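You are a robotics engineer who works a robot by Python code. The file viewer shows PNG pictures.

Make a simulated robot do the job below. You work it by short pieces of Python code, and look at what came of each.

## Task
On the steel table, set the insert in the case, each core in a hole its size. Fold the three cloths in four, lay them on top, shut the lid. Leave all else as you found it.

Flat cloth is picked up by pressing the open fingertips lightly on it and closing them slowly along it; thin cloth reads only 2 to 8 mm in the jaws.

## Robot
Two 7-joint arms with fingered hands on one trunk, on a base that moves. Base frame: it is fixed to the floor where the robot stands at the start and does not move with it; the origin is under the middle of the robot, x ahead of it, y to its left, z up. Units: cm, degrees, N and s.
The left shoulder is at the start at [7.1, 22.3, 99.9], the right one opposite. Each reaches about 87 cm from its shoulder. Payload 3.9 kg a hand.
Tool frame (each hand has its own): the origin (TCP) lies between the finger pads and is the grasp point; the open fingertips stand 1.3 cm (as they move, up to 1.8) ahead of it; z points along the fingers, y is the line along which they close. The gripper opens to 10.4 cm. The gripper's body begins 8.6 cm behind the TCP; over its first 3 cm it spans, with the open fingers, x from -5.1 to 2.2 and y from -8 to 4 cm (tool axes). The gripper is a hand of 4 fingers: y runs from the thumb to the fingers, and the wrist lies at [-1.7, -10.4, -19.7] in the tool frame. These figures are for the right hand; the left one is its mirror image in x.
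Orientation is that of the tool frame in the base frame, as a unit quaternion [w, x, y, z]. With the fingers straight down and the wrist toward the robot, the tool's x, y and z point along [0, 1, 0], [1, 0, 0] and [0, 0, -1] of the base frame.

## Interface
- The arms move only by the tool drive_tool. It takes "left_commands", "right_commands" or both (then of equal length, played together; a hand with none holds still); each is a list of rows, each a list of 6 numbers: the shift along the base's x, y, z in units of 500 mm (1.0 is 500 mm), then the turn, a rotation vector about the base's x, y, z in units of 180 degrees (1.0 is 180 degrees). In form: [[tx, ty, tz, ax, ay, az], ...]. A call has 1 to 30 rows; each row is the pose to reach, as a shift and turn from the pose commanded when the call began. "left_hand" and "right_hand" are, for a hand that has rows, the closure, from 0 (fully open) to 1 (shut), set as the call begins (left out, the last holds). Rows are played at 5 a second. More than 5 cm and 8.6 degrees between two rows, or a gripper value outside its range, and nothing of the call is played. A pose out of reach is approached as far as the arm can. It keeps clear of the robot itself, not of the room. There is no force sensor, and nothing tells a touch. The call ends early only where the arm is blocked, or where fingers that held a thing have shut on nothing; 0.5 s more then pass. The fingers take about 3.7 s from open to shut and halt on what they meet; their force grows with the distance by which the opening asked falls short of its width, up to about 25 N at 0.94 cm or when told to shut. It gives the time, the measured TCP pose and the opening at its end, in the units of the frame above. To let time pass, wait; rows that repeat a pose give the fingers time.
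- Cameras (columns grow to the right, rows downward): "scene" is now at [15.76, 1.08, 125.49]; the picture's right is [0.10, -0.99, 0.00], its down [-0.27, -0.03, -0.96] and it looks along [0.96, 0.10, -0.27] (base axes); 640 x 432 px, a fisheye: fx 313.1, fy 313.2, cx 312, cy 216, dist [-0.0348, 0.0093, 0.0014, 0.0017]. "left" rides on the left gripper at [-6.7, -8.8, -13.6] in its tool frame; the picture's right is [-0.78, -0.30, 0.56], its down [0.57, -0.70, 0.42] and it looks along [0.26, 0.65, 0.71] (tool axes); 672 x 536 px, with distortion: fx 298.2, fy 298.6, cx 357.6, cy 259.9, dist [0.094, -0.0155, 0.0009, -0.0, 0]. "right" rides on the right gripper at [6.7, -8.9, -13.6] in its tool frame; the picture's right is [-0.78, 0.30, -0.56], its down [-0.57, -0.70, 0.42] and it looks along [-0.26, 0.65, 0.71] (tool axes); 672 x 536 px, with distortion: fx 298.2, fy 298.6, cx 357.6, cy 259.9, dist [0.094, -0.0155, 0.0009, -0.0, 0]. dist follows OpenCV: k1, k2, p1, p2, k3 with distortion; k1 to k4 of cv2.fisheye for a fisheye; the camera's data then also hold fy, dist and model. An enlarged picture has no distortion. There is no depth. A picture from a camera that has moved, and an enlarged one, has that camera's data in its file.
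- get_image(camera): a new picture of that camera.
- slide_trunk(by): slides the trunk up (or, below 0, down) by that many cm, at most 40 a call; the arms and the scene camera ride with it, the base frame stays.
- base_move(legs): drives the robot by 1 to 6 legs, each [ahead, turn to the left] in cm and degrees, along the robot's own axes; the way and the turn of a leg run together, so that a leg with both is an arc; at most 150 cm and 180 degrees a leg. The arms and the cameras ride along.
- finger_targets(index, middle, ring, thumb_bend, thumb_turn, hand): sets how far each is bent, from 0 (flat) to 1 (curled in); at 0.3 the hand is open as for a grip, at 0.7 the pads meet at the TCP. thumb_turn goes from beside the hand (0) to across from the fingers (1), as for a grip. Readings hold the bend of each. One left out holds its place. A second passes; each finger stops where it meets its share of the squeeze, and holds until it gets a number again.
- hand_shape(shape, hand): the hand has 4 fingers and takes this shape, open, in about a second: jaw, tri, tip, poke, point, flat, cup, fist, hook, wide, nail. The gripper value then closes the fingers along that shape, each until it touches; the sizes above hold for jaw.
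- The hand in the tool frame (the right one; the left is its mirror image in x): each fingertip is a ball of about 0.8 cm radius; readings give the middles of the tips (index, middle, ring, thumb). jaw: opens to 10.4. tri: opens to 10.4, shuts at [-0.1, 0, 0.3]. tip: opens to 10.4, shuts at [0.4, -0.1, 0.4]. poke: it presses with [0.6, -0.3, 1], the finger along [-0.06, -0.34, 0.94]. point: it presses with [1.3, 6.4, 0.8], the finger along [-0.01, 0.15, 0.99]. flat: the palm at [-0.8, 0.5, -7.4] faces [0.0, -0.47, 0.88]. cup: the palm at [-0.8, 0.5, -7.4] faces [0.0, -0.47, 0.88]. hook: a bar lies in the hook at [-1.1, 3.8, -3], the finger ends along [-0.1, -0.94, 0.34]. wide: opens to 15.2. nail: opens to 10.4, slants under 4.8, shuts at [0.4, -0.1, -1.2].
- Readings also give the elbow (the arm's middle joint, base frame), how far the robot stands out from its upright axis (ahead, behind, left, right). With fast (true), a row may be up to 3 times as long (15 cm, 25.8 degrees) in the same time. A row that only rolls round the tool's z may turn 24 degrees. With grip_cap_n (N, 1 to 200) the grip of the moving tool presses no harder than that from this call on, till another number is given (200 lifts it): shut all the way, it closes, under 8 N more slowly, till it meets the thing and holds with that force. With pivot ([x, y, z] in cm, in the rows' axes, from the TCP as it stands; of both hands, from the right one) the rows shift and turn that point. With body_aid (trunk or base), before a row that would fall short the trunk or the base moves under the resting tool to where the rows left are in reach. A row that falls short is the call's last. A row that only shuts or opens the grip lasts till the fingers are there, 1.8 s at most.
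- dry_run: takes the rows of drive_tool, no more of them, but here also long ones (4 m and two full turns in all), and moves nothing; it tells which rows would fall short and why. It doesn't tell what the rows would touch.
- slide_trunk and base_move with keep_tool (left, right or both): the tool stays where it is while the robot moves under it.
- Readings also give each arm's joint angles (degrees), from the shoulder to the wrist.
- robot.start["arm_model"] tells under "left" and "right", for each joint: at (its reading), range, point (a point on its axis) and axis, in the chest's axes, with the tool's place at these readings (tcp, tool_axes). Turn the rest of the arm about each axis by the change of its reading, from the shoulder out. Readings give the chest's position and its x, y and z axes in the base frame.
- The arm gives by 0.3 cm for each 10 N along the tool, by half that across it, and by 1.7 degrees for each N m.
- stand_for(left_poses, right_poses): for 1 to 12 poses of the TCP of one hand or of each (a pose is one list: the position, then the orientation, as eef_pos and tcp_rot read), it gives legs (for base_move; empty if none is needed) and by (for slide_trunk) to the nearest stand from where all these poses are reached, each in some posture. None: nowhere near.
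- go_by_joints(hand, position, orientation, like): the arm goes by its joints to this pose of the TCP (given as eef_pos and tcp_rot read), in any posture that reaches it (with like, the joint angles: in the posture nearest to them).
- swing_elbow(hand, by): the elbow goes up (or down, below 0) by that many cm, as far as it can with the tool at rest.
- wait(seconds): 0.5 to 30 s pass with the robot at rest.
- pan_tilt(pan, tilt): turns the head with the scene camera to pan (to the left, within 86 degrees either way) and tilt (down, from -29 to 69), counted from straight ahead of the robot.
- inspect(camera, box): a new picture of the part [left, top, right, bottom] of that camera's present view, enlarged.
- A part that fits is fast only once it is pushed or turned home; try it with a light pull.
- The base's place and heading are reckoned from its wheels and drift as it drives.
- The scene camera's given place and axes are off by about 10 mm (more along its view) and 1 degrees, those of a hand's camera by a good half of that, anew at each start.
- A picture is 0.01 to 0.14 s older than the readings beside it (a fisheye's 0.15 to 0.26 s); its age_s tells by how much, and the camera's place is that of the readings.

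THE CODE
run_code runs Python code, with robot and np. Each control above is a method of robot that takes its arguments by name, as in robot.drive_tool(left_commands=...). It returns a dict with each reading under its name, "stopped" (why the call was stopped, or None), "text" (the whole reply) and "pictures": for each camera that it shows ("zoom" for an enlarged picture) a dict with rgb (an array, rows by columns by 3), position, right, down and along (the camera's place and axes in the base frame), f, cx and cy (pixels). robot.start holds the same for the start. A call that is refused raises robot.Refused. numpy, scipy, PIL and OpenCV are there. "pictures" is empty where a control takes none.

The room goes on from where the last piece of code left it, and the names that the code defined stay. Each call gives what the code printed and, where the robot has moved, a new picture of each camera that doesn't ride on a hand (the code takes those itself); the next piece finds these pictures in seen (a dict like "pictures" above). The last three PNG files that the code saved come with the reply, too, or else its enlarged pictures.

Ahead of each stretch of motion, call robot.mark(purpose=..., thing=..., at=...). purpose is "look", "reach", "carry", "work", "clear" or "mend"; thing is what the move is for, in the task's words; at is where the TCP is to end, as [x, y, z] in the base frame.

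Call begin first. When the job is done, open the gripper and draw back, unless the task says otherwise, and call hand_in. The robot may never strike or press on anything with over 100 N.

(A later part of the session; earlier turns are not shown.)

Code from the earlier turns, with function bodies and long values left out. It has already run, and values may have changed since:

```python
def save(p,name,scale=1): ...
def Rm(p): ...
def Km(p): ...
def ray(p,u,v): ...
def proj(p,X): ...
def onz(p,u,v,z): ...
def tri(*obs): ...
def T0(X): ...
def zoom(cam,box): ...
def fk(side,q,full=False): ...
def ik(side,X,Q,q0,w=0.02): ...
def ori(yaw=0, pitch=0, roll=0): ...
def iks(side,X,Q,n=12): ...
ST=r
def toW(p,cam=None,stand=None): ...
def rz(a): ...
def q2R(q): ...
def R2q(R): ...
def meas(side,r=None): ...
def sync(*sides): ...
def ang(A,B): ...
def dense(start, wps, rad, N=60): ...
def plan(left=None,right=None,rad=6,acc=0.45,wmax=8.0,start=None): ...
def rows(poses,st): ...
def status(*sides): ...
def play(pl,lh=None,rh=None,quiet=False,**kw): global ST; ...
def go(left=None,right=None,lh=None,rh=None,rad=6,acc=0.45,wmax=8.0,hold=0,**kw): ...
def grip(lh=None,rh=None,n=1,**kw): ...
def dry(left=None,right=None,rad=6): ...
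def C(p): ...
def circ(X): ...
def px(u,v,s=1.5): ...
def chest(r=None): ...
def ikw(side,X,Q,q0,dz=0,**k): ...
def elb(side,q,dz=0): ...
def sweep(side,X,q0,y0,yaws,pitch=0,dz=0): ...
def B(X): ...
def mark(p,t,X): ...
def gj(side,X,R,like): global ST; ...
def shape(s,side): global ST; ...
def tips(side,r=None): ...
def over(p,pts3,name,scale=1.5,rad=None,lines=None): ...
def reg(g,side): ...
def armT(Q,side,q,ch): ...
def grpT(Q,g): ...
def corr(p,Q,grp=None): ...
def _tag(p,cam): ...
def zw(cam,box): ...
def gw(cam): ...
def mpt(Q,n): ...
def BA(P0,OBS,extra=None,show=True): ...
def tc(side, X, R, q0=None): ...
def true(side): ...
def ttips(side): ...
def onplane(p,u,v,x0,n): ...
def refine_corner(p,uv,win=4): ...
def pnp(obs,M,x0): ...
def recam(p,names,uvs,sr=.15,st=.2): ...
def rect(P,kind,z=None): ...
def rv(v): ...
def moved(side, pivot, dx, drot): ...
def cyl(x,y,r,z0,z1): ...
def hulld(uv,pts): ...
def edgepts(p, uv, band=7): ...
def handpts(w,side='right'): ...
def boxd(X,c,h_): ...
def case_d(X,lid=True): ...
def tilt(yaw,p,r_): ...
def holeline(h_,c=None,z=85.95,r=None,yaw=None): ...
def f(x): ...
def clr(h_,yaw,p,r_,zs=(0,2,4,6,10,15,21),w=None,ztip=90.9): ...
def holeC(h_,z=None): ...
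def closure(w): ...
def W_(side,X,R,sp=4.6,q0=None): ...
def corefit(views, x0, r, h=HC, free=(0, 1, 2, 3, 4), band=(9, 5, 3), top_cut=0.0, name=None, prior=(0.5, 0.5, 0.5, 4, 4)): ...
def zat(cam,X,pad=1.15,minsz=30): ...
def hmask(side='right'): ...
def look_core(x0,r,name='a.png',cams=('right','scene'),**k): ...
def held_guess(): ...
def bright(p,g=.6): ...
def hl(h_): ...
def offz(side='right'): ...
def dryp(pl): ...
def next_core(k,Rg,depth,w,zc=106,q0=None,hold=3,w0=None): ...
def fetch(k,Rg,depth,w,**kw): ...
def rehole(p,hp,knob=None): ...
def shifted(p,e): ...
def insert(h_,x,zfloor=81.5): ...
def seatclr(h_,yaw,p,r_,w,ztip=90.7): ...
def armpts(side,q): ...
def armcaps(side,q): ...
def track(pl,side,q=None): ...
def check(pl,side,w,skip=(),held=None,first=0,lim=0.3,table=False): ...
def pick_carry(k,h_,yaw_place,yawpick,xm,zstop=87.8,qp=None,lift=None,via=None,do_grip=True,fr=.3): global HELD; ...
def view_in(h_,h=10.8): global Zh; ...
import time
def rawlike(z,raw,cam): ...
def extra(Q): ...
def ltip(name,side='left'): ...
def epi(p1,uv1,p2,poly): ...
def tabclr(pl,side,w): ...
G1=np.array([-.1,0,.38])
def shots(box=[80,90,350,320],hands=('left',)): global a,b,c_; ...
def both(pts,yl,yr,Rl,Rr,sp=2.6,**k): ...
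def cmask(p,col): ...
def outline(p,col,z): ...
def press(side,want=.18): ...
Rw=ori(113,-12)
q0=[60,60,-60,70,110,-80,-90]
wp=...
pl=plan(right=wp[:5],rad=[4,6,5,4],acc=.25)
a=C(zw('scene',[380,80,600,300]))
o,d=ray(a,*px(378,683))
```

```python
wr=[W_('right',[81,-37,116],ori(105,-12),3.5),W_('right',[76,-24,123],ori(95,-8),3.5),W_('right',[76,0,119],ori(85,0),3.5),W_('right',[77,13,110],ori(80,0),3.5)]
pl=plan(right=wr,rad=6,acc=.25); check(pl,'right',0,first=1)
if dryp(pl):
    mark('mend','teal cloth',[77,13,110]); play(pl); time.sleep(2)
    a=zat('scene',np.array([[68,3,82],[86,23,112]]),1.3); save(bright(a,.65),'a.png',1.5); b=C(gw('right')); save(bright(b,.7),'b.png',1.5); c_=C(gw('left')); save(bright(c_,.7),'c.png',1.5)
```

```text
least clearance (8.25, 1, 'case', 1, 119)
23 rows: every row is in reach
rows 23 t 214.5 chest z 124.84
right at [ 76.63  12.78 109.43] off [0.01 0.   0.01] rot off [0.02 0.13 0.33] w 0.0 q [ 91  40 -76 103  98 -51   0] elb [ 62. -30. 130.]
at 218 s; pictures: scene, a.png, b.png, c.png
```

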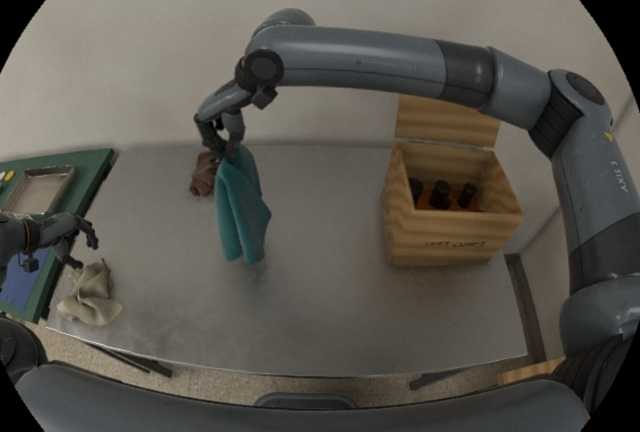

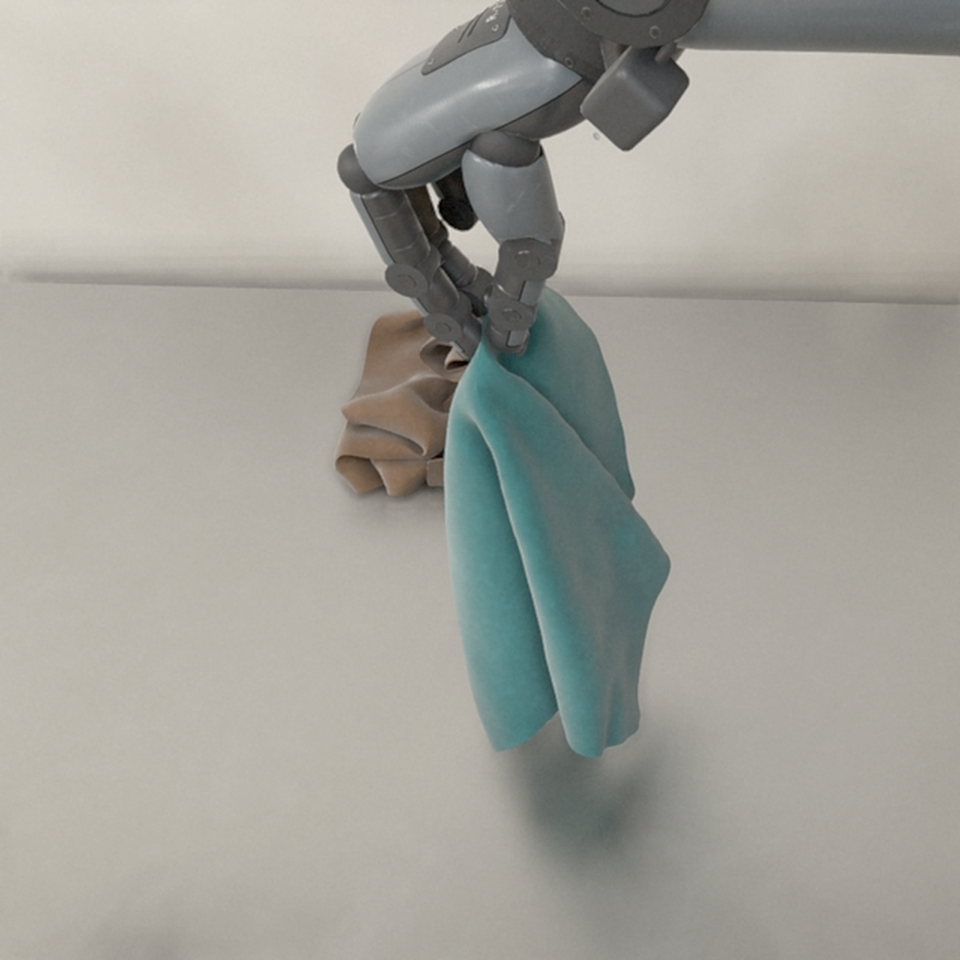

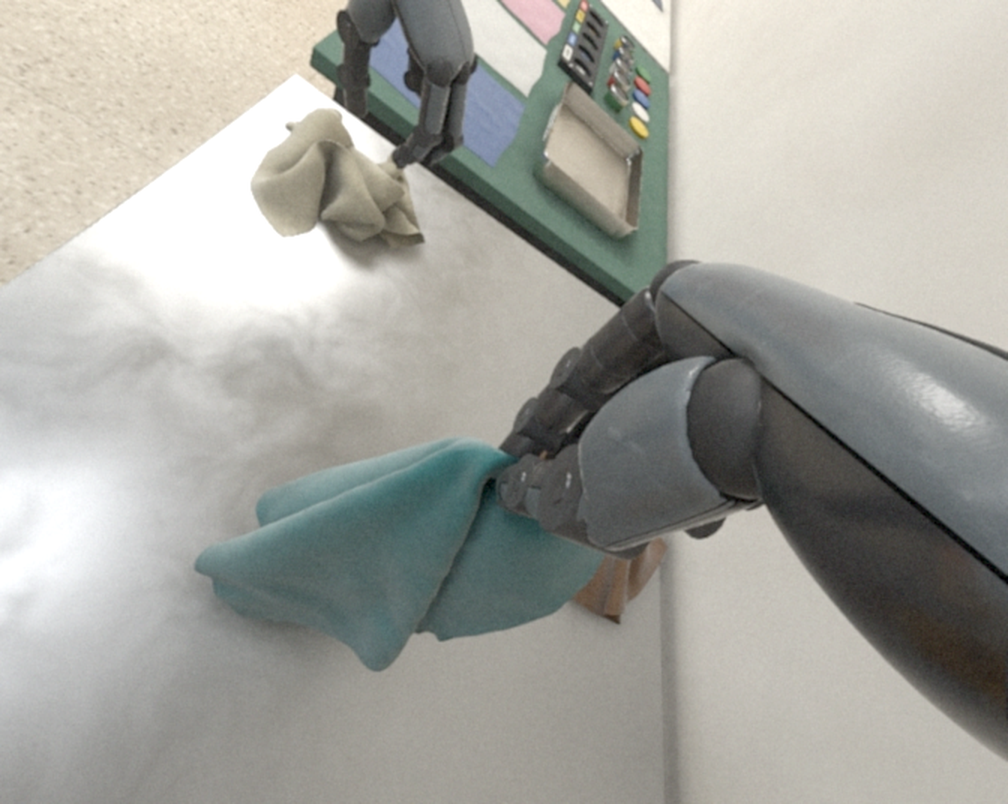

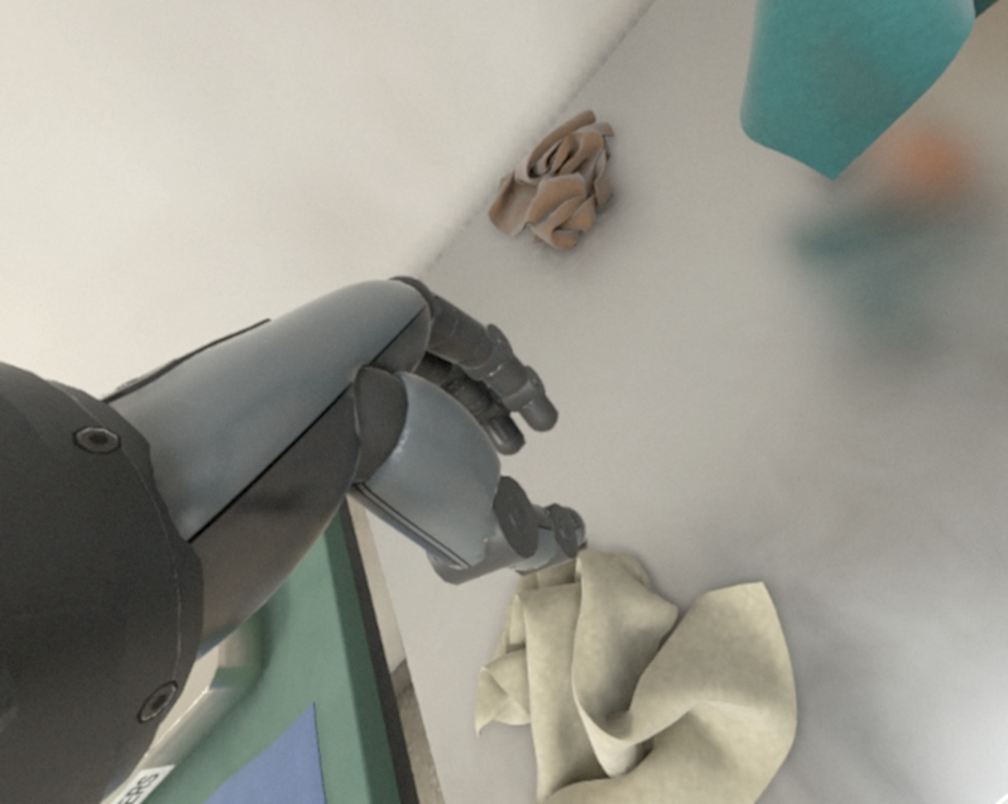

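```python
a=C(zw('scene',[205,195,285,275])); c_=C(zw('left',[480,0,672,150])); b=C(zw('right',[115,275,320,460]))
save(bright(a,.6),'a.png',1.5); save(bright(b,.65),'b.png',1.5); save(bright(c_,.65),'c.png',1.5)
```

```text
at 221 s; pictures: a.png, b.png, c.png
```

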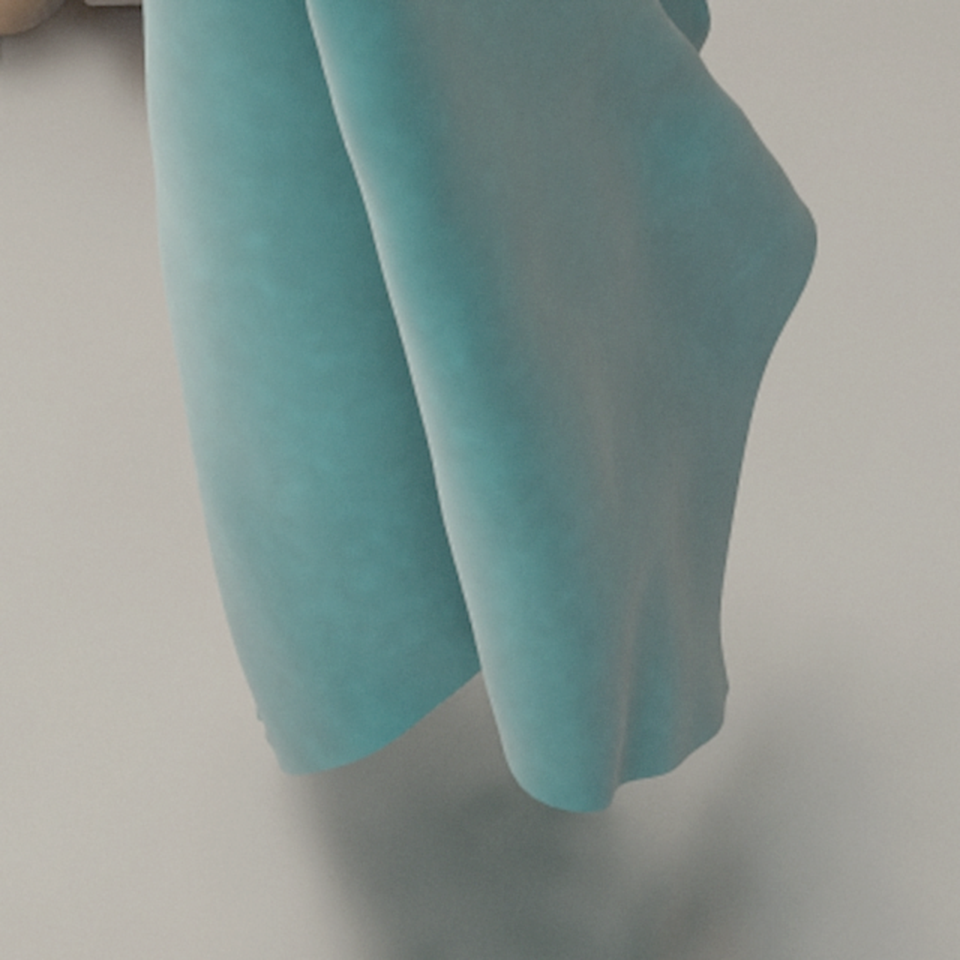

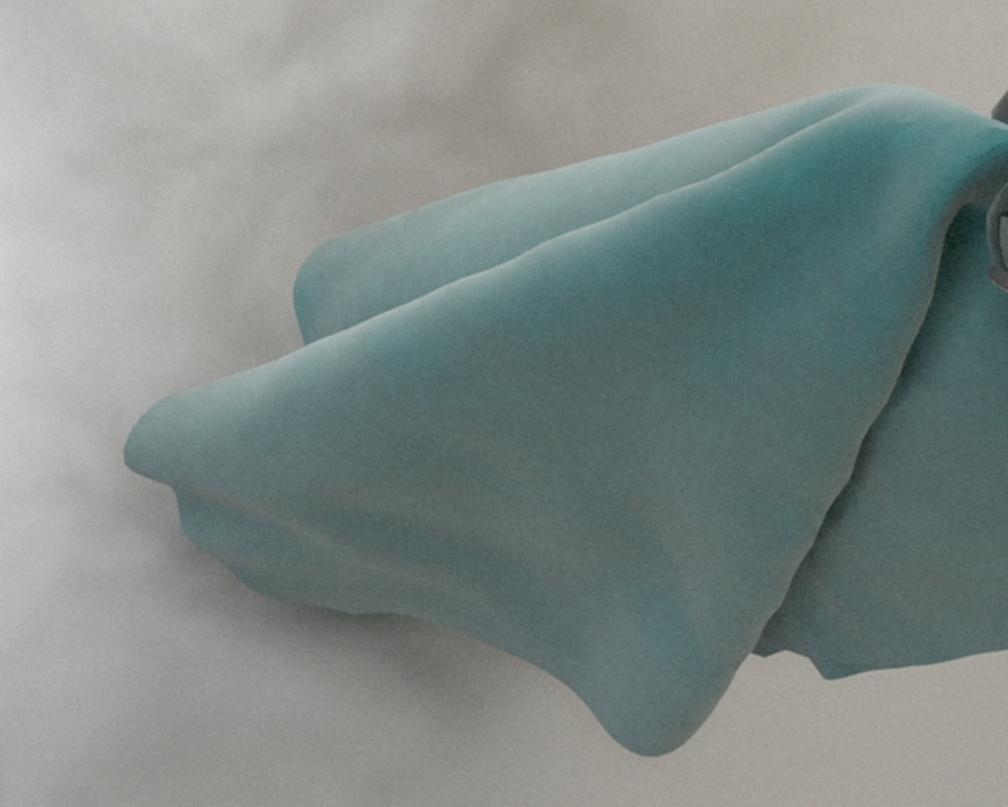

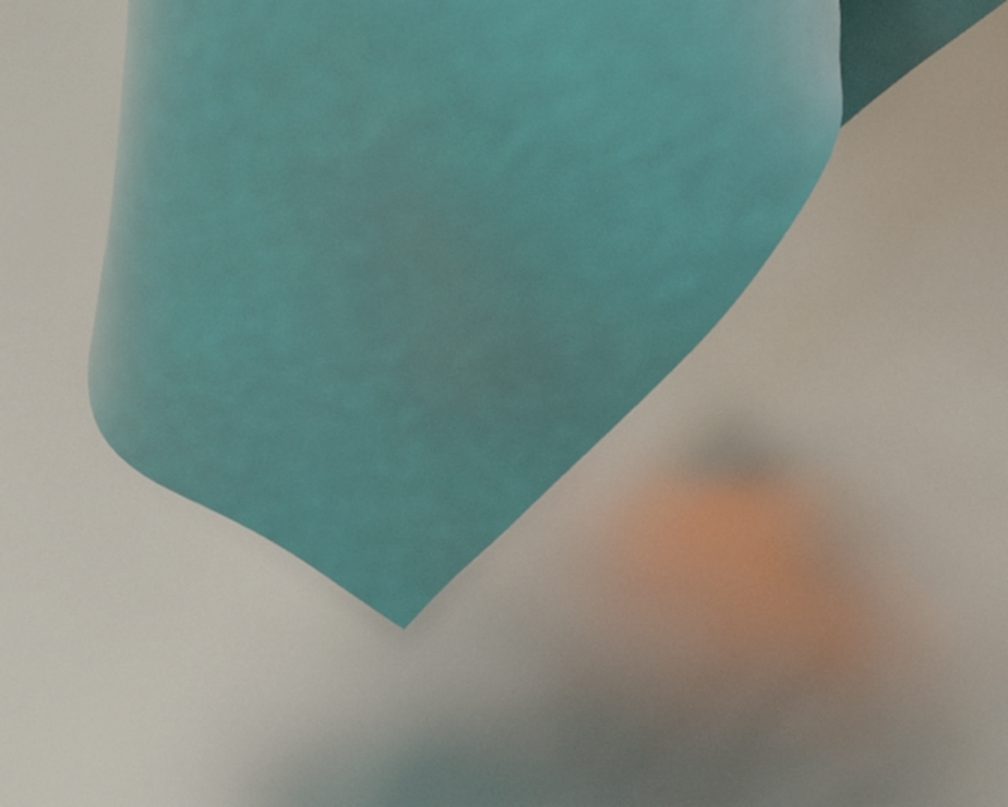

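```python
print(status())
a=gw('scene'); save(a,'s.png',1.5)
b=gw('left'); save(b,'l.png',1.5)
c=gw('right'); save(c,'r.png',1.5)
```

```text
left at [63.62 46.45 97.05] off [ 0.02 -0.01 -0.02] rot off [ 0.21 -0.12  0.05] w 3.51 q [  54  131 -105  121  -15   14   99] elb [ 27.  47. 138.]
right at [ 76.63  12.78 109.43] off [0.01 0.   0.01] rot off [0.02 0.13 0.33] w 0.0 q [ 91  40 -76 103  98 -51   0] elb [ 62. -30. 130.]
None
at 224 s; pictures: s.png, l.png, r.png
```

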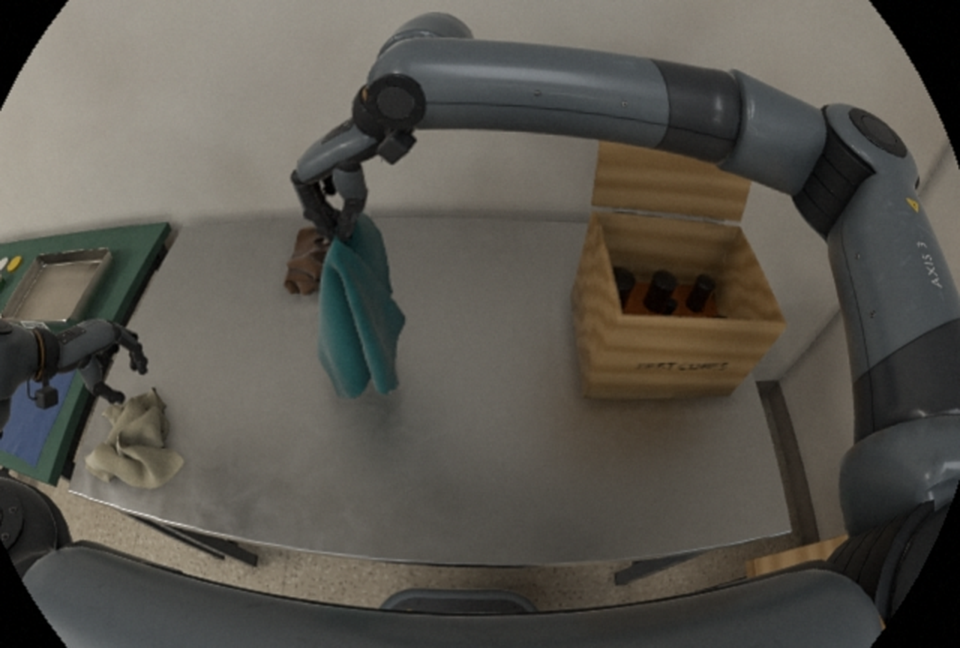

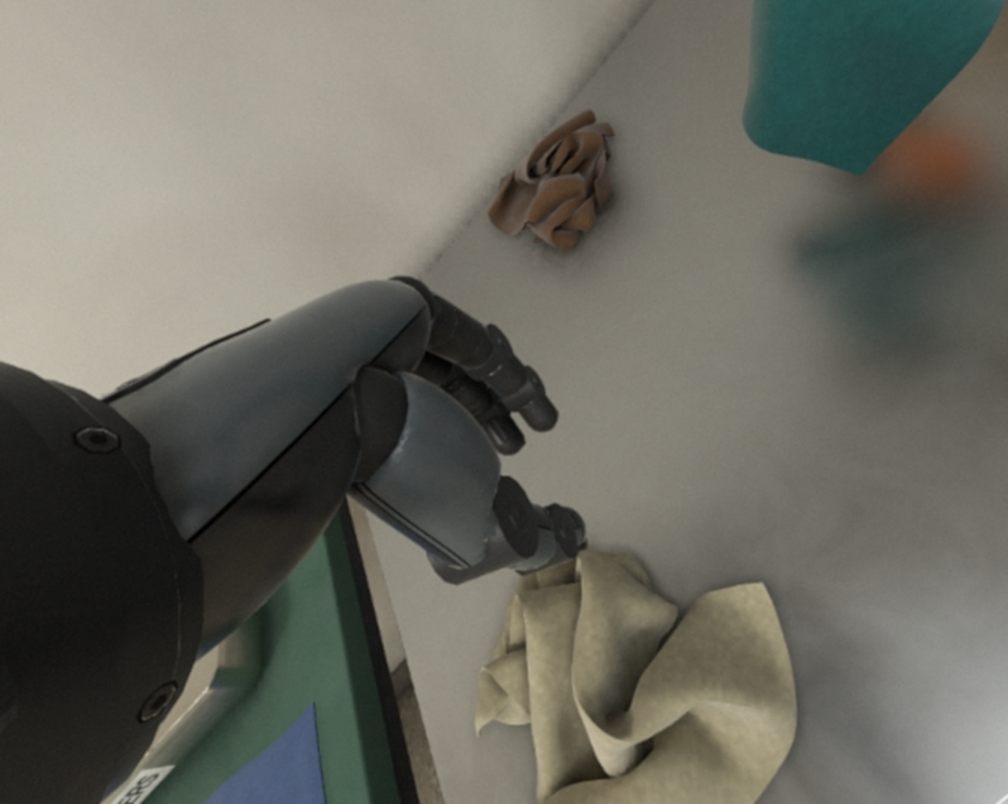

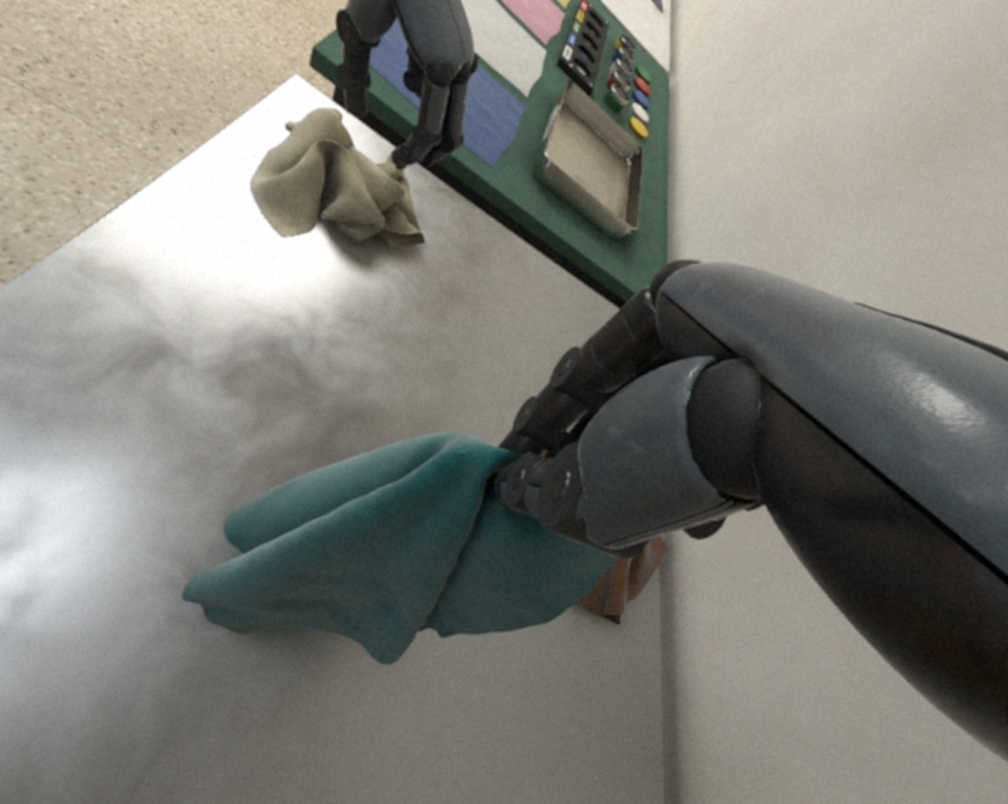

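```python
a=C(zw('scene',[195,130,295,280])); save(bright(a,.7),'a.png',1.5)
c_=C(zw('left',[480,0,672,150])); save(bright(c_,.7),'c.png',1.5)
b=C(zw('right',[100,270,430,460])); save(bright(b,.7),'b.png',1.5)
print(a['rgb'].shape,c_['rgb'].shape,b['rgb'].shape)
print(G1, true('right')[0], true('left')[0])
```

```text
(640, 640, 3) (538, 672, 3) (538, 672, 3)
[-0.1   0.    0.38] [ 77.    13.01 110.05] [63.48 46.29 96.96]
at 228 s; pictures: a.png, c.png, b.png
```

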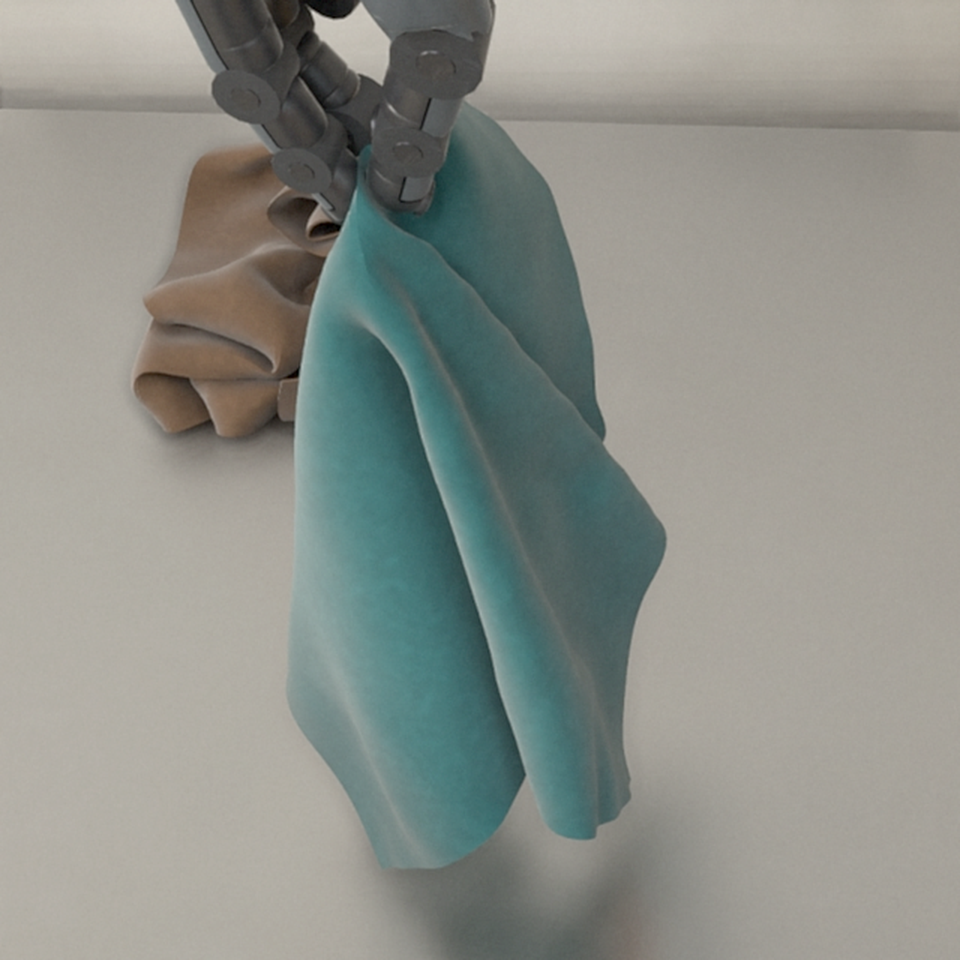

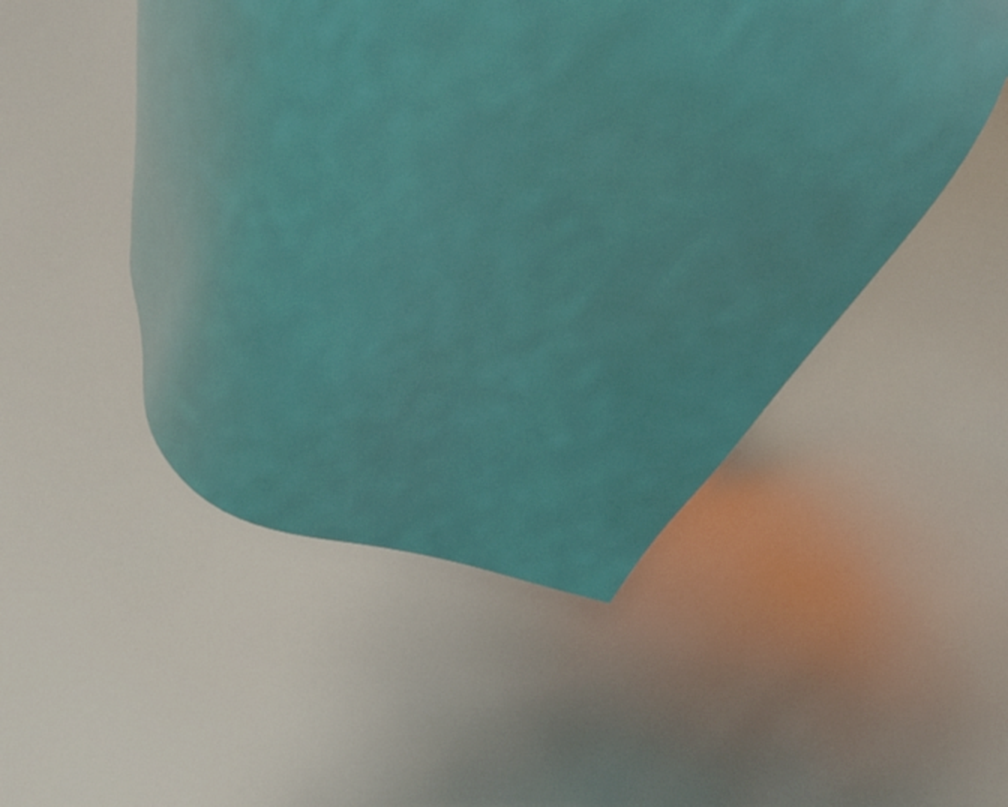

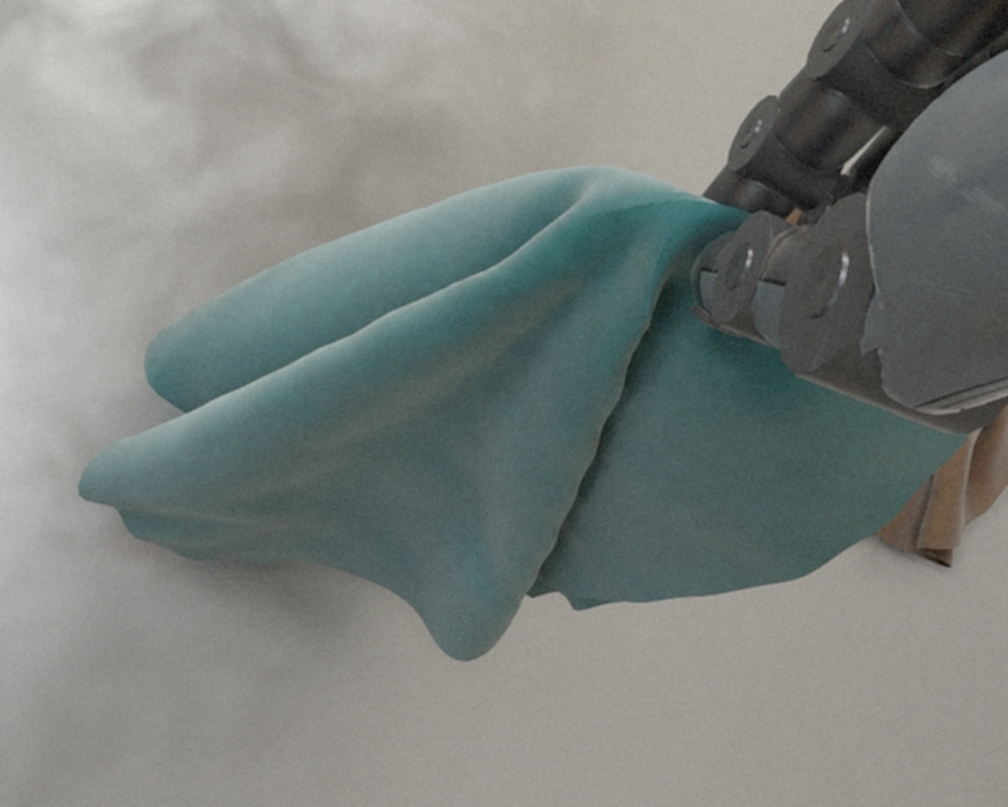

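```python
o,d=ray(c_,*px(609,602)); print(o,d)
pts=[onz(c_,*px(609,602),z) for z in np.arange(81,92,1.)]
for p_ in pts: print(p_.round(1))
over(a,pts,'a.png'); 
print(epi(c_,(609,602),a,[(290,700),(340,790),(380,865),(440,867),(490,835),(525,775)]))
for uv in [(700,490),(830,335),(960,165),(450,560),(300,535),(160,440)]:
    print(uv,epi(c_,uv,a,[(300,500),(290,700),(340,790),(380,865)]),epi(c_,uv,a,[(380,865),(440,867),(490,835),(525,775)]))
```

```text
[ 52.28  42.18 111.45] [ 0.44 -0.56 -0.7 ]
[71.4 17.9 81. ]
[70.8 18.7 82. ]
[70.2 19.5 83. ]
[69.5 20.3 84. ]
[68.9 21.1 85. ]
[68.3 21.8 86. ]
[67.6 22.6 87. ]
[67.  23.4 88. ]
[66.4 24.2 89. ]
[65.8 25.  90. ]
[65.1 25.8 91. ]
(array([72.71, 16.22, 78.95]), 0.0)
(700, 490) (array([69.87, 17.63, 83.79]), 0.02) (array([71.38, 15.55, 81.45]), 0.0)
(830, 335) (array([68.49, 16.82, 86.35]), 0.02) (array([69.75, 14.85, 84.39]), 0.0)
(960, 165) (array([67.35, 16.15, 88.67]), 0.02) (array([68.58, 14.04, 86.83]), 0.02)
(450, 560) (array([72.99, 19.69, 83.53]), 0.0) (array([77.68, 14.48, 77.03]), 0.2)
(300, 535) (array([74.84, 21.02, 85.05]), 0.04) (array([79.47, 15.02, 77.1 ]), 3.44)
(160, 440) (array([77.23, 21.38, 87.22]), 0.02) (array([80.05, 15.46, 79.71]), 7.4)
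at 228 s; pictures: a.png
```

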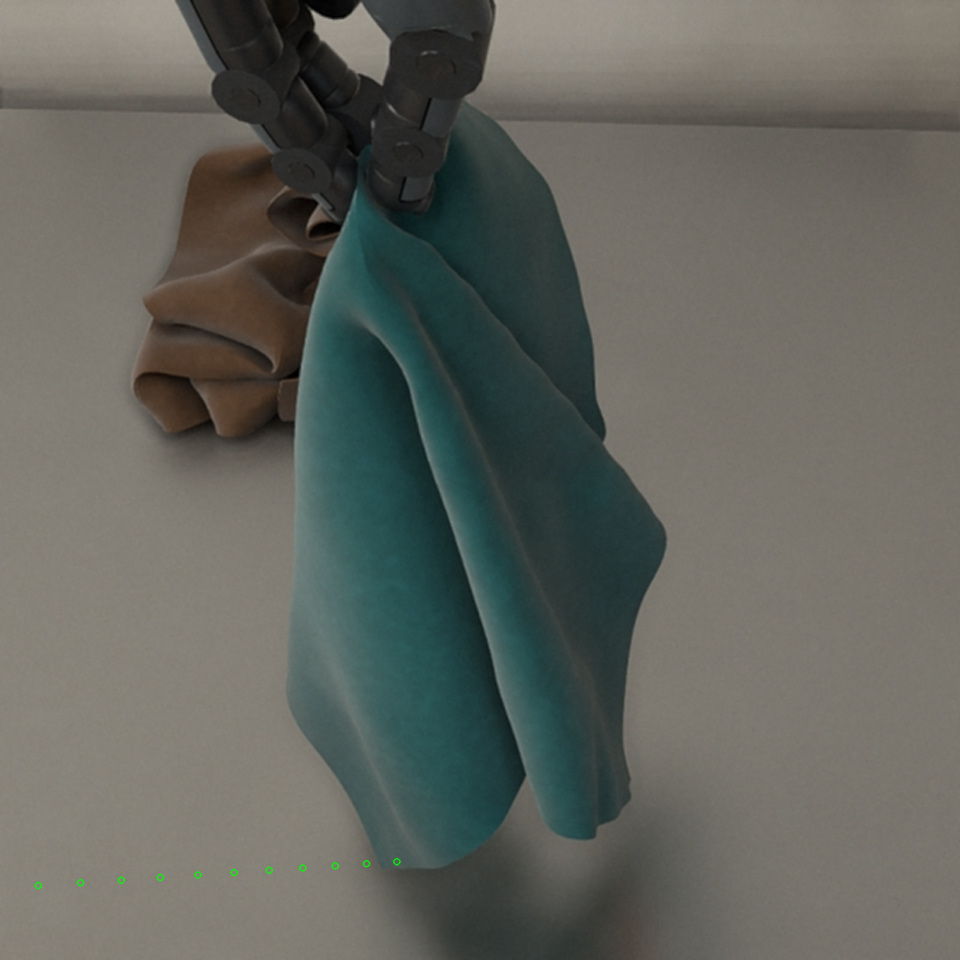

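```python
AM=robot.start['arm_model']
def iks(side,X,R,n=14,dz=0,seed=0,show=4):
    rng=np.random.default_rng(seed); rg=np.array(AM[side]['range']); out=[]
    seeds=[np.array(ST[side+'_joint angles']),np.array([35,50,-45,90,60,-55,0.])]+[rg[:,0]+(rg[:,1]-rg[:,0])*rng.uniform(.15,.85,7) for _ in range(n)]
    for q0 in seeds:
        q,e=ikw(side,X,R,q0,dz=dz)
        if e<.3 and not any(np.abs(q-o[1]).max()<15 for o in out): out.append((float(np.minimum(q-rg[:,0],rg[:,1]-q).min()),q))
    out.sort(key=lambda t:-t[0])
    for m,q in out[:show]:
        e_,w_,_=armpts(side,q); print('   ',side,'margin %.0f'%m,q.round(0),'elb',(e_+[0,0,dz]).round(0),'wr',(w_+[0,0,dz]).round(0))
    if not out: print('   none')
    return out
for yaw,pit in[(80,0),(105,0),(105,25),(120,0)]:
    print('R',yaw,pit); iks('right',[74,10,127],ori(yaw,pit),n=4,show=2)
for yaw,roll in[(-20,-90),(-20,-115),(0,-115),(-40,-115),(-20,-135)]:
    print('L',yaw,roll); iks('left',[68,15,100],ori(yaw,0,roll),n=8,show=3)
```

```text
R 80 0
    right margin 41 [ 96.  44. -54. 103. 106. -72.   3.] elb [ 61. -31. 134.] wr [ 74.  -1. 147.]
    right margin 26 [ 124.   50. -101.   86.  -33.   54.  146.] elb [ 56. -30. 145.] wr [ 74.  -1. 147.]
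R 105 0
    right margin 44 [113.  43. -89.  74. -32.  71. 123.] elb [ 60. -28. 141.] wr [ 78.   0. 147.]
    right margin 33 [ 94.  37. -49.  90. 118. -82. -26.] elb [ 62. -28. 133.] wr [ 78.   0. 147.]
R 105 25
    right margin 58 [ 98.  52. -82.  85. -17.  57. 109.] elb [ 60. -34. 135.] wr [ 80.  -7. 140.]
    right margin 39 [ 71.  33. -28.  98. 113. -76. -28.] elb [ 62. -30. 122.] wr [ 80.  -7. 140.]
R 120 0
    right margin 34 [112.  38. -88.  66. -28.  81. 108.] elb [ 61. -25. 140.] wr [ 81.   2. 147.]
    right margin 25 [ 97.  33. -50.  81. 124. -90. -42.] elb [ 63. -26. 134.] wr [ 81.   2. 147.]
L -20 -90
    left margin 34 [ 27.  83. -77. 110.  24.  51. 116.] elb [ 41.  50. 120.] wr [65. 37. 98.]
    left margin 31 [-11.  27.   8. 113. 115. -73.  14.] elb [30. 36. 99.] wr [65. 37. 98.]
    left margin 21 [  65.   81. -107.   98. -143.  -60.  -57.] elb [ 48.  48. 126.] wr [65. 37. 98.]
L -20 -115
    left margin 44 [ 24.  70. -78. 100.  32.  68. 121.] elb [ 42.  48. 114.] wr [64. 35. 90.]
    left margin 36 [-11.  15.  10. 101. 126. -79.  15.] elb [30. 30. 97.] wr [64. 35. 90.]
    left margin 29 [  49.   70.  -97.   86. -135.  -78.  -50.] elb [ 49.  46. 119.] wr [64. 35. 90.]
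L 0 -115
    left margin 40 [  33.   74.  -85.   96. -124.  -69.  -68.] elb [ 44.  48. 117.] wr [58. 32. 90.]
    left margin 34 [ -7.  62. -47. 110.  31.  51. 111.] elb [ 32.  47. 109.] wr [58. 32. 90.]
    left margin 32 [  20.   73.  -67.   97. -132.  -63.  -63.] elb [ 41.  49. 115.] wr [58. 32. 90.]
L -40 -115
    left margin 32 [ 37.  63. -89.  85.  21.  83. 136.] elb [ 48.  45. 114.] wr [71. 35. 90.]
    left margin 22 [  2.  23.   3.  87. 133. -93.  17.] elb [37. 34. 98.] wr [71. 35. 90.]
    left margin 20 [  59.   61. -104.   73. -144.  -90.  -37.] elb [ 54.  43. 119.] wr [71. 35. 90.]
L -20 -135
    left margin 37 [ 19.  59. -75.  94.  36.  78. 128.] elb [ 42.  45. 109.] wr [63. 31. 85.]
    left margin 29 [-12.   7.  10.  94. 135. -82.  18.] elb [30. 26. 96.] wr [63. 31. 85.]
    left margin 28 [  37.   60.  -86.   79. -132.  -87.  -41.] elb [ 48.  44. 113.] wr [63. 31. 85.]
at 228 s; pictures: none, as the robot has not moved
```

```python
Rl=ori(-20,0,-115); pin=np.array([67.7,12.2,105.]); pre=pin-11*Rl[:,2]
qL=np.array([24,70,-78,100,32,68,121.])
pl=plan(left=[W_('left',[67,36,101],ori(-18,0,-65),q0=qL),W_('left',pre,Rl,q0=qL)],right=[W_('right',[76,11.5,123],ori(94),2.2),W_('right',[75,10,131],ori(105),2.2)])
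tabclr(pl,'left',5); ok=dryp(pl); print(ok,pre)
if ok:
    mark('mend','teal cloth: take a true corner with the left hand',pre)
    play(pl,lh=closure(5.0)); ST=robot.wait(seconds=1.0)
    a=zat('scene',[pin+[0,0,-6],pin+[0,10,10],pin+[0,-10,10]],1.2); save(bright(a,.7),'a.png',1.5)
    c_=C(gw('left')); save(bright(c_,.75),'c.png',1.5)
    b=C(gw('right')); save(bright(b,.75),'b.png',1.5)
```

```text
left table: hand 5.3 arm 4.5
17 rows: every row is in reach
True [ 71.11  21.57 100.35]
rows 17 t 234.4 chest z 124.76
left at [ 71.33  21.64 100.35] off [ 0.05  0.04 -0.  ] rot off [ 0.02  0.04 -0.04] w 4.84 q [  45   73 -103   91   44   82  121] elb [ 47.  47. 119.]
right at [ 74.86   9.83 130.51] off [-0.02  0.01  0.05] rot off [ 0.12 -0.05  0.39] w 0.0 q [103  38 -54  82 126 -84 -30] elb [ 61. -27. 137.]
at 236 s; pictures: scene, a.png, c.png, b.png
```

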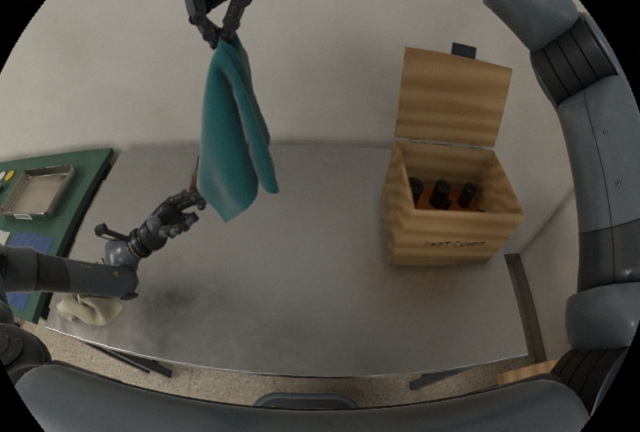

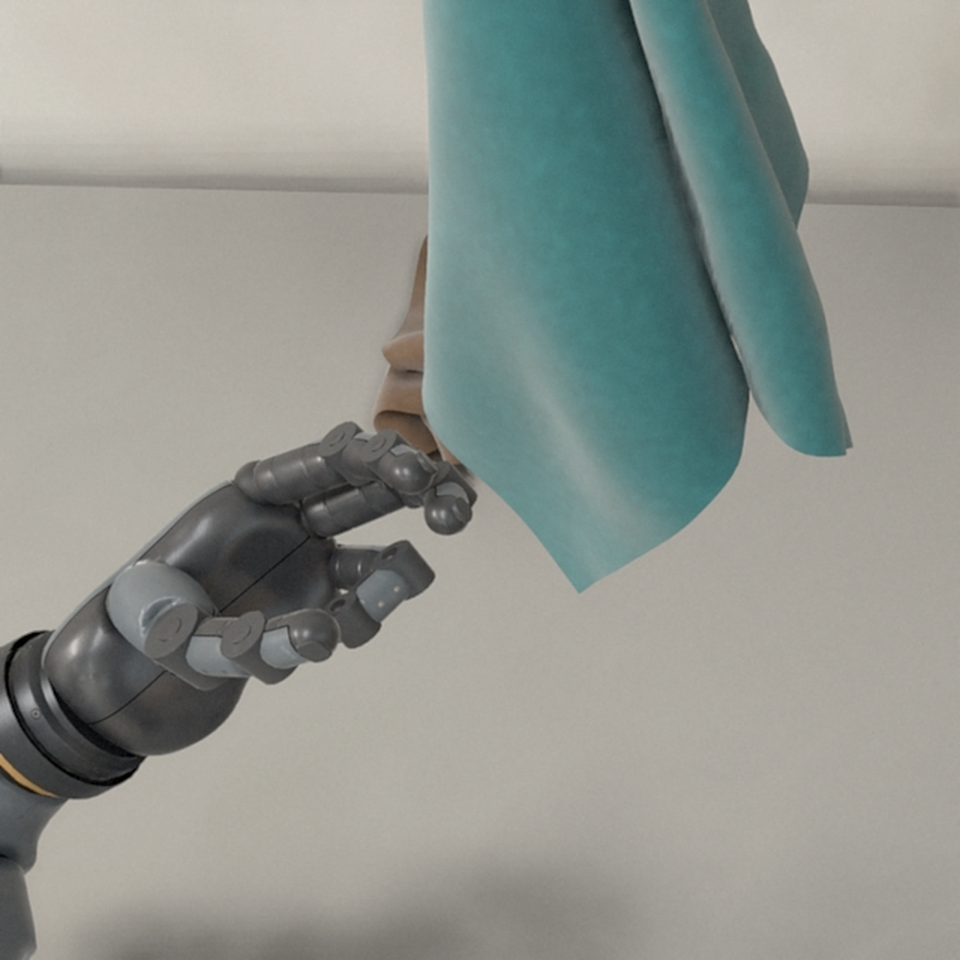

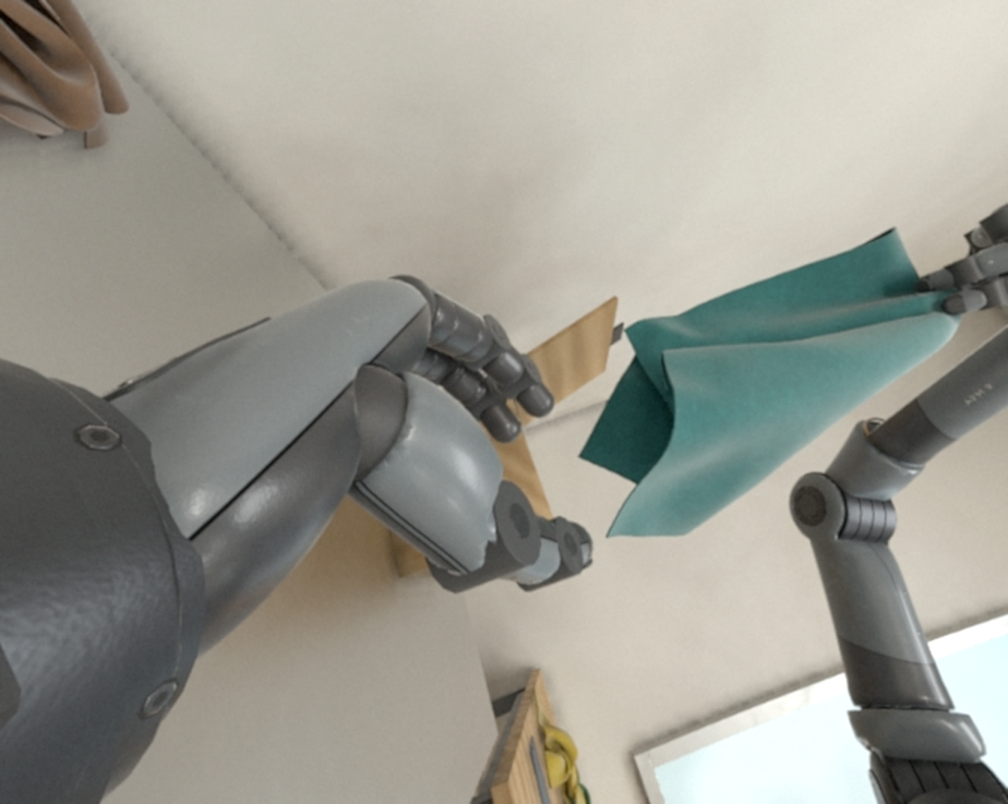

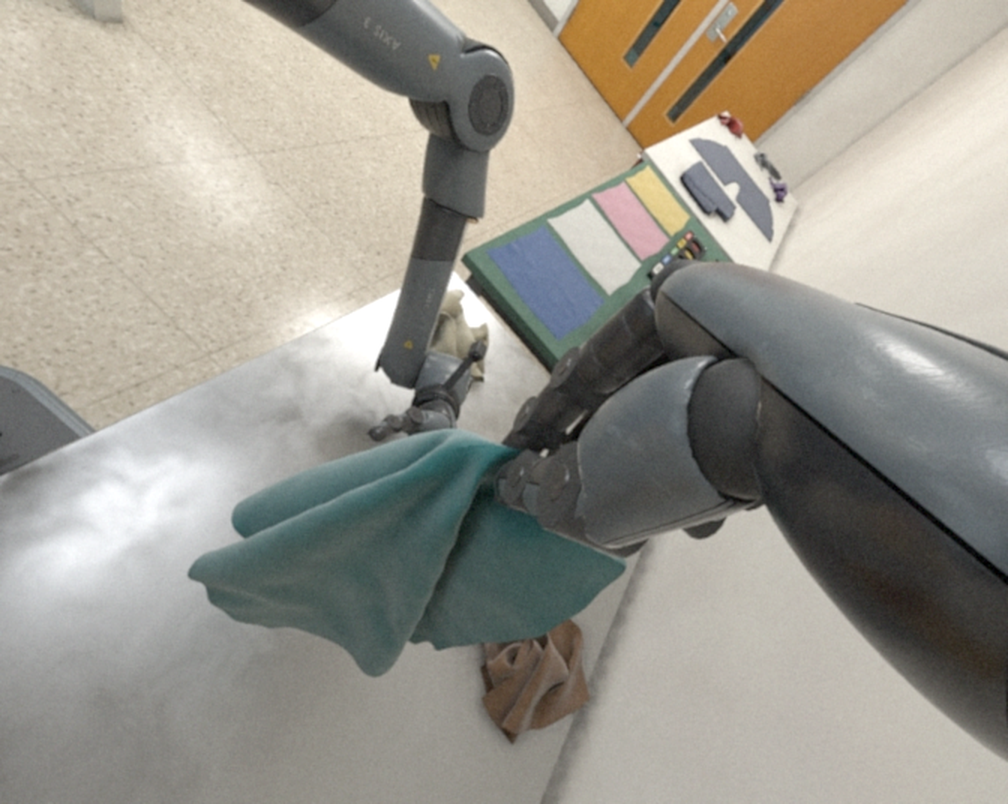

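```python
c_=C(zw('left',[370,200,530,380])); save(bright(c_,.75),'c.png',1.5)
d_=C(zw('left',[380,130,672,380])); save(bright(d_,.75),'d.png',1.5)
a=zat('scene',[pin+[0,0,-6],pin+[0,10,10],pin+[0,-10,10]],1.2); save(bright(a,.7),'a.png',1.5)
```

```text
at 236 s; pictures: c.png, d.png, a.png
```

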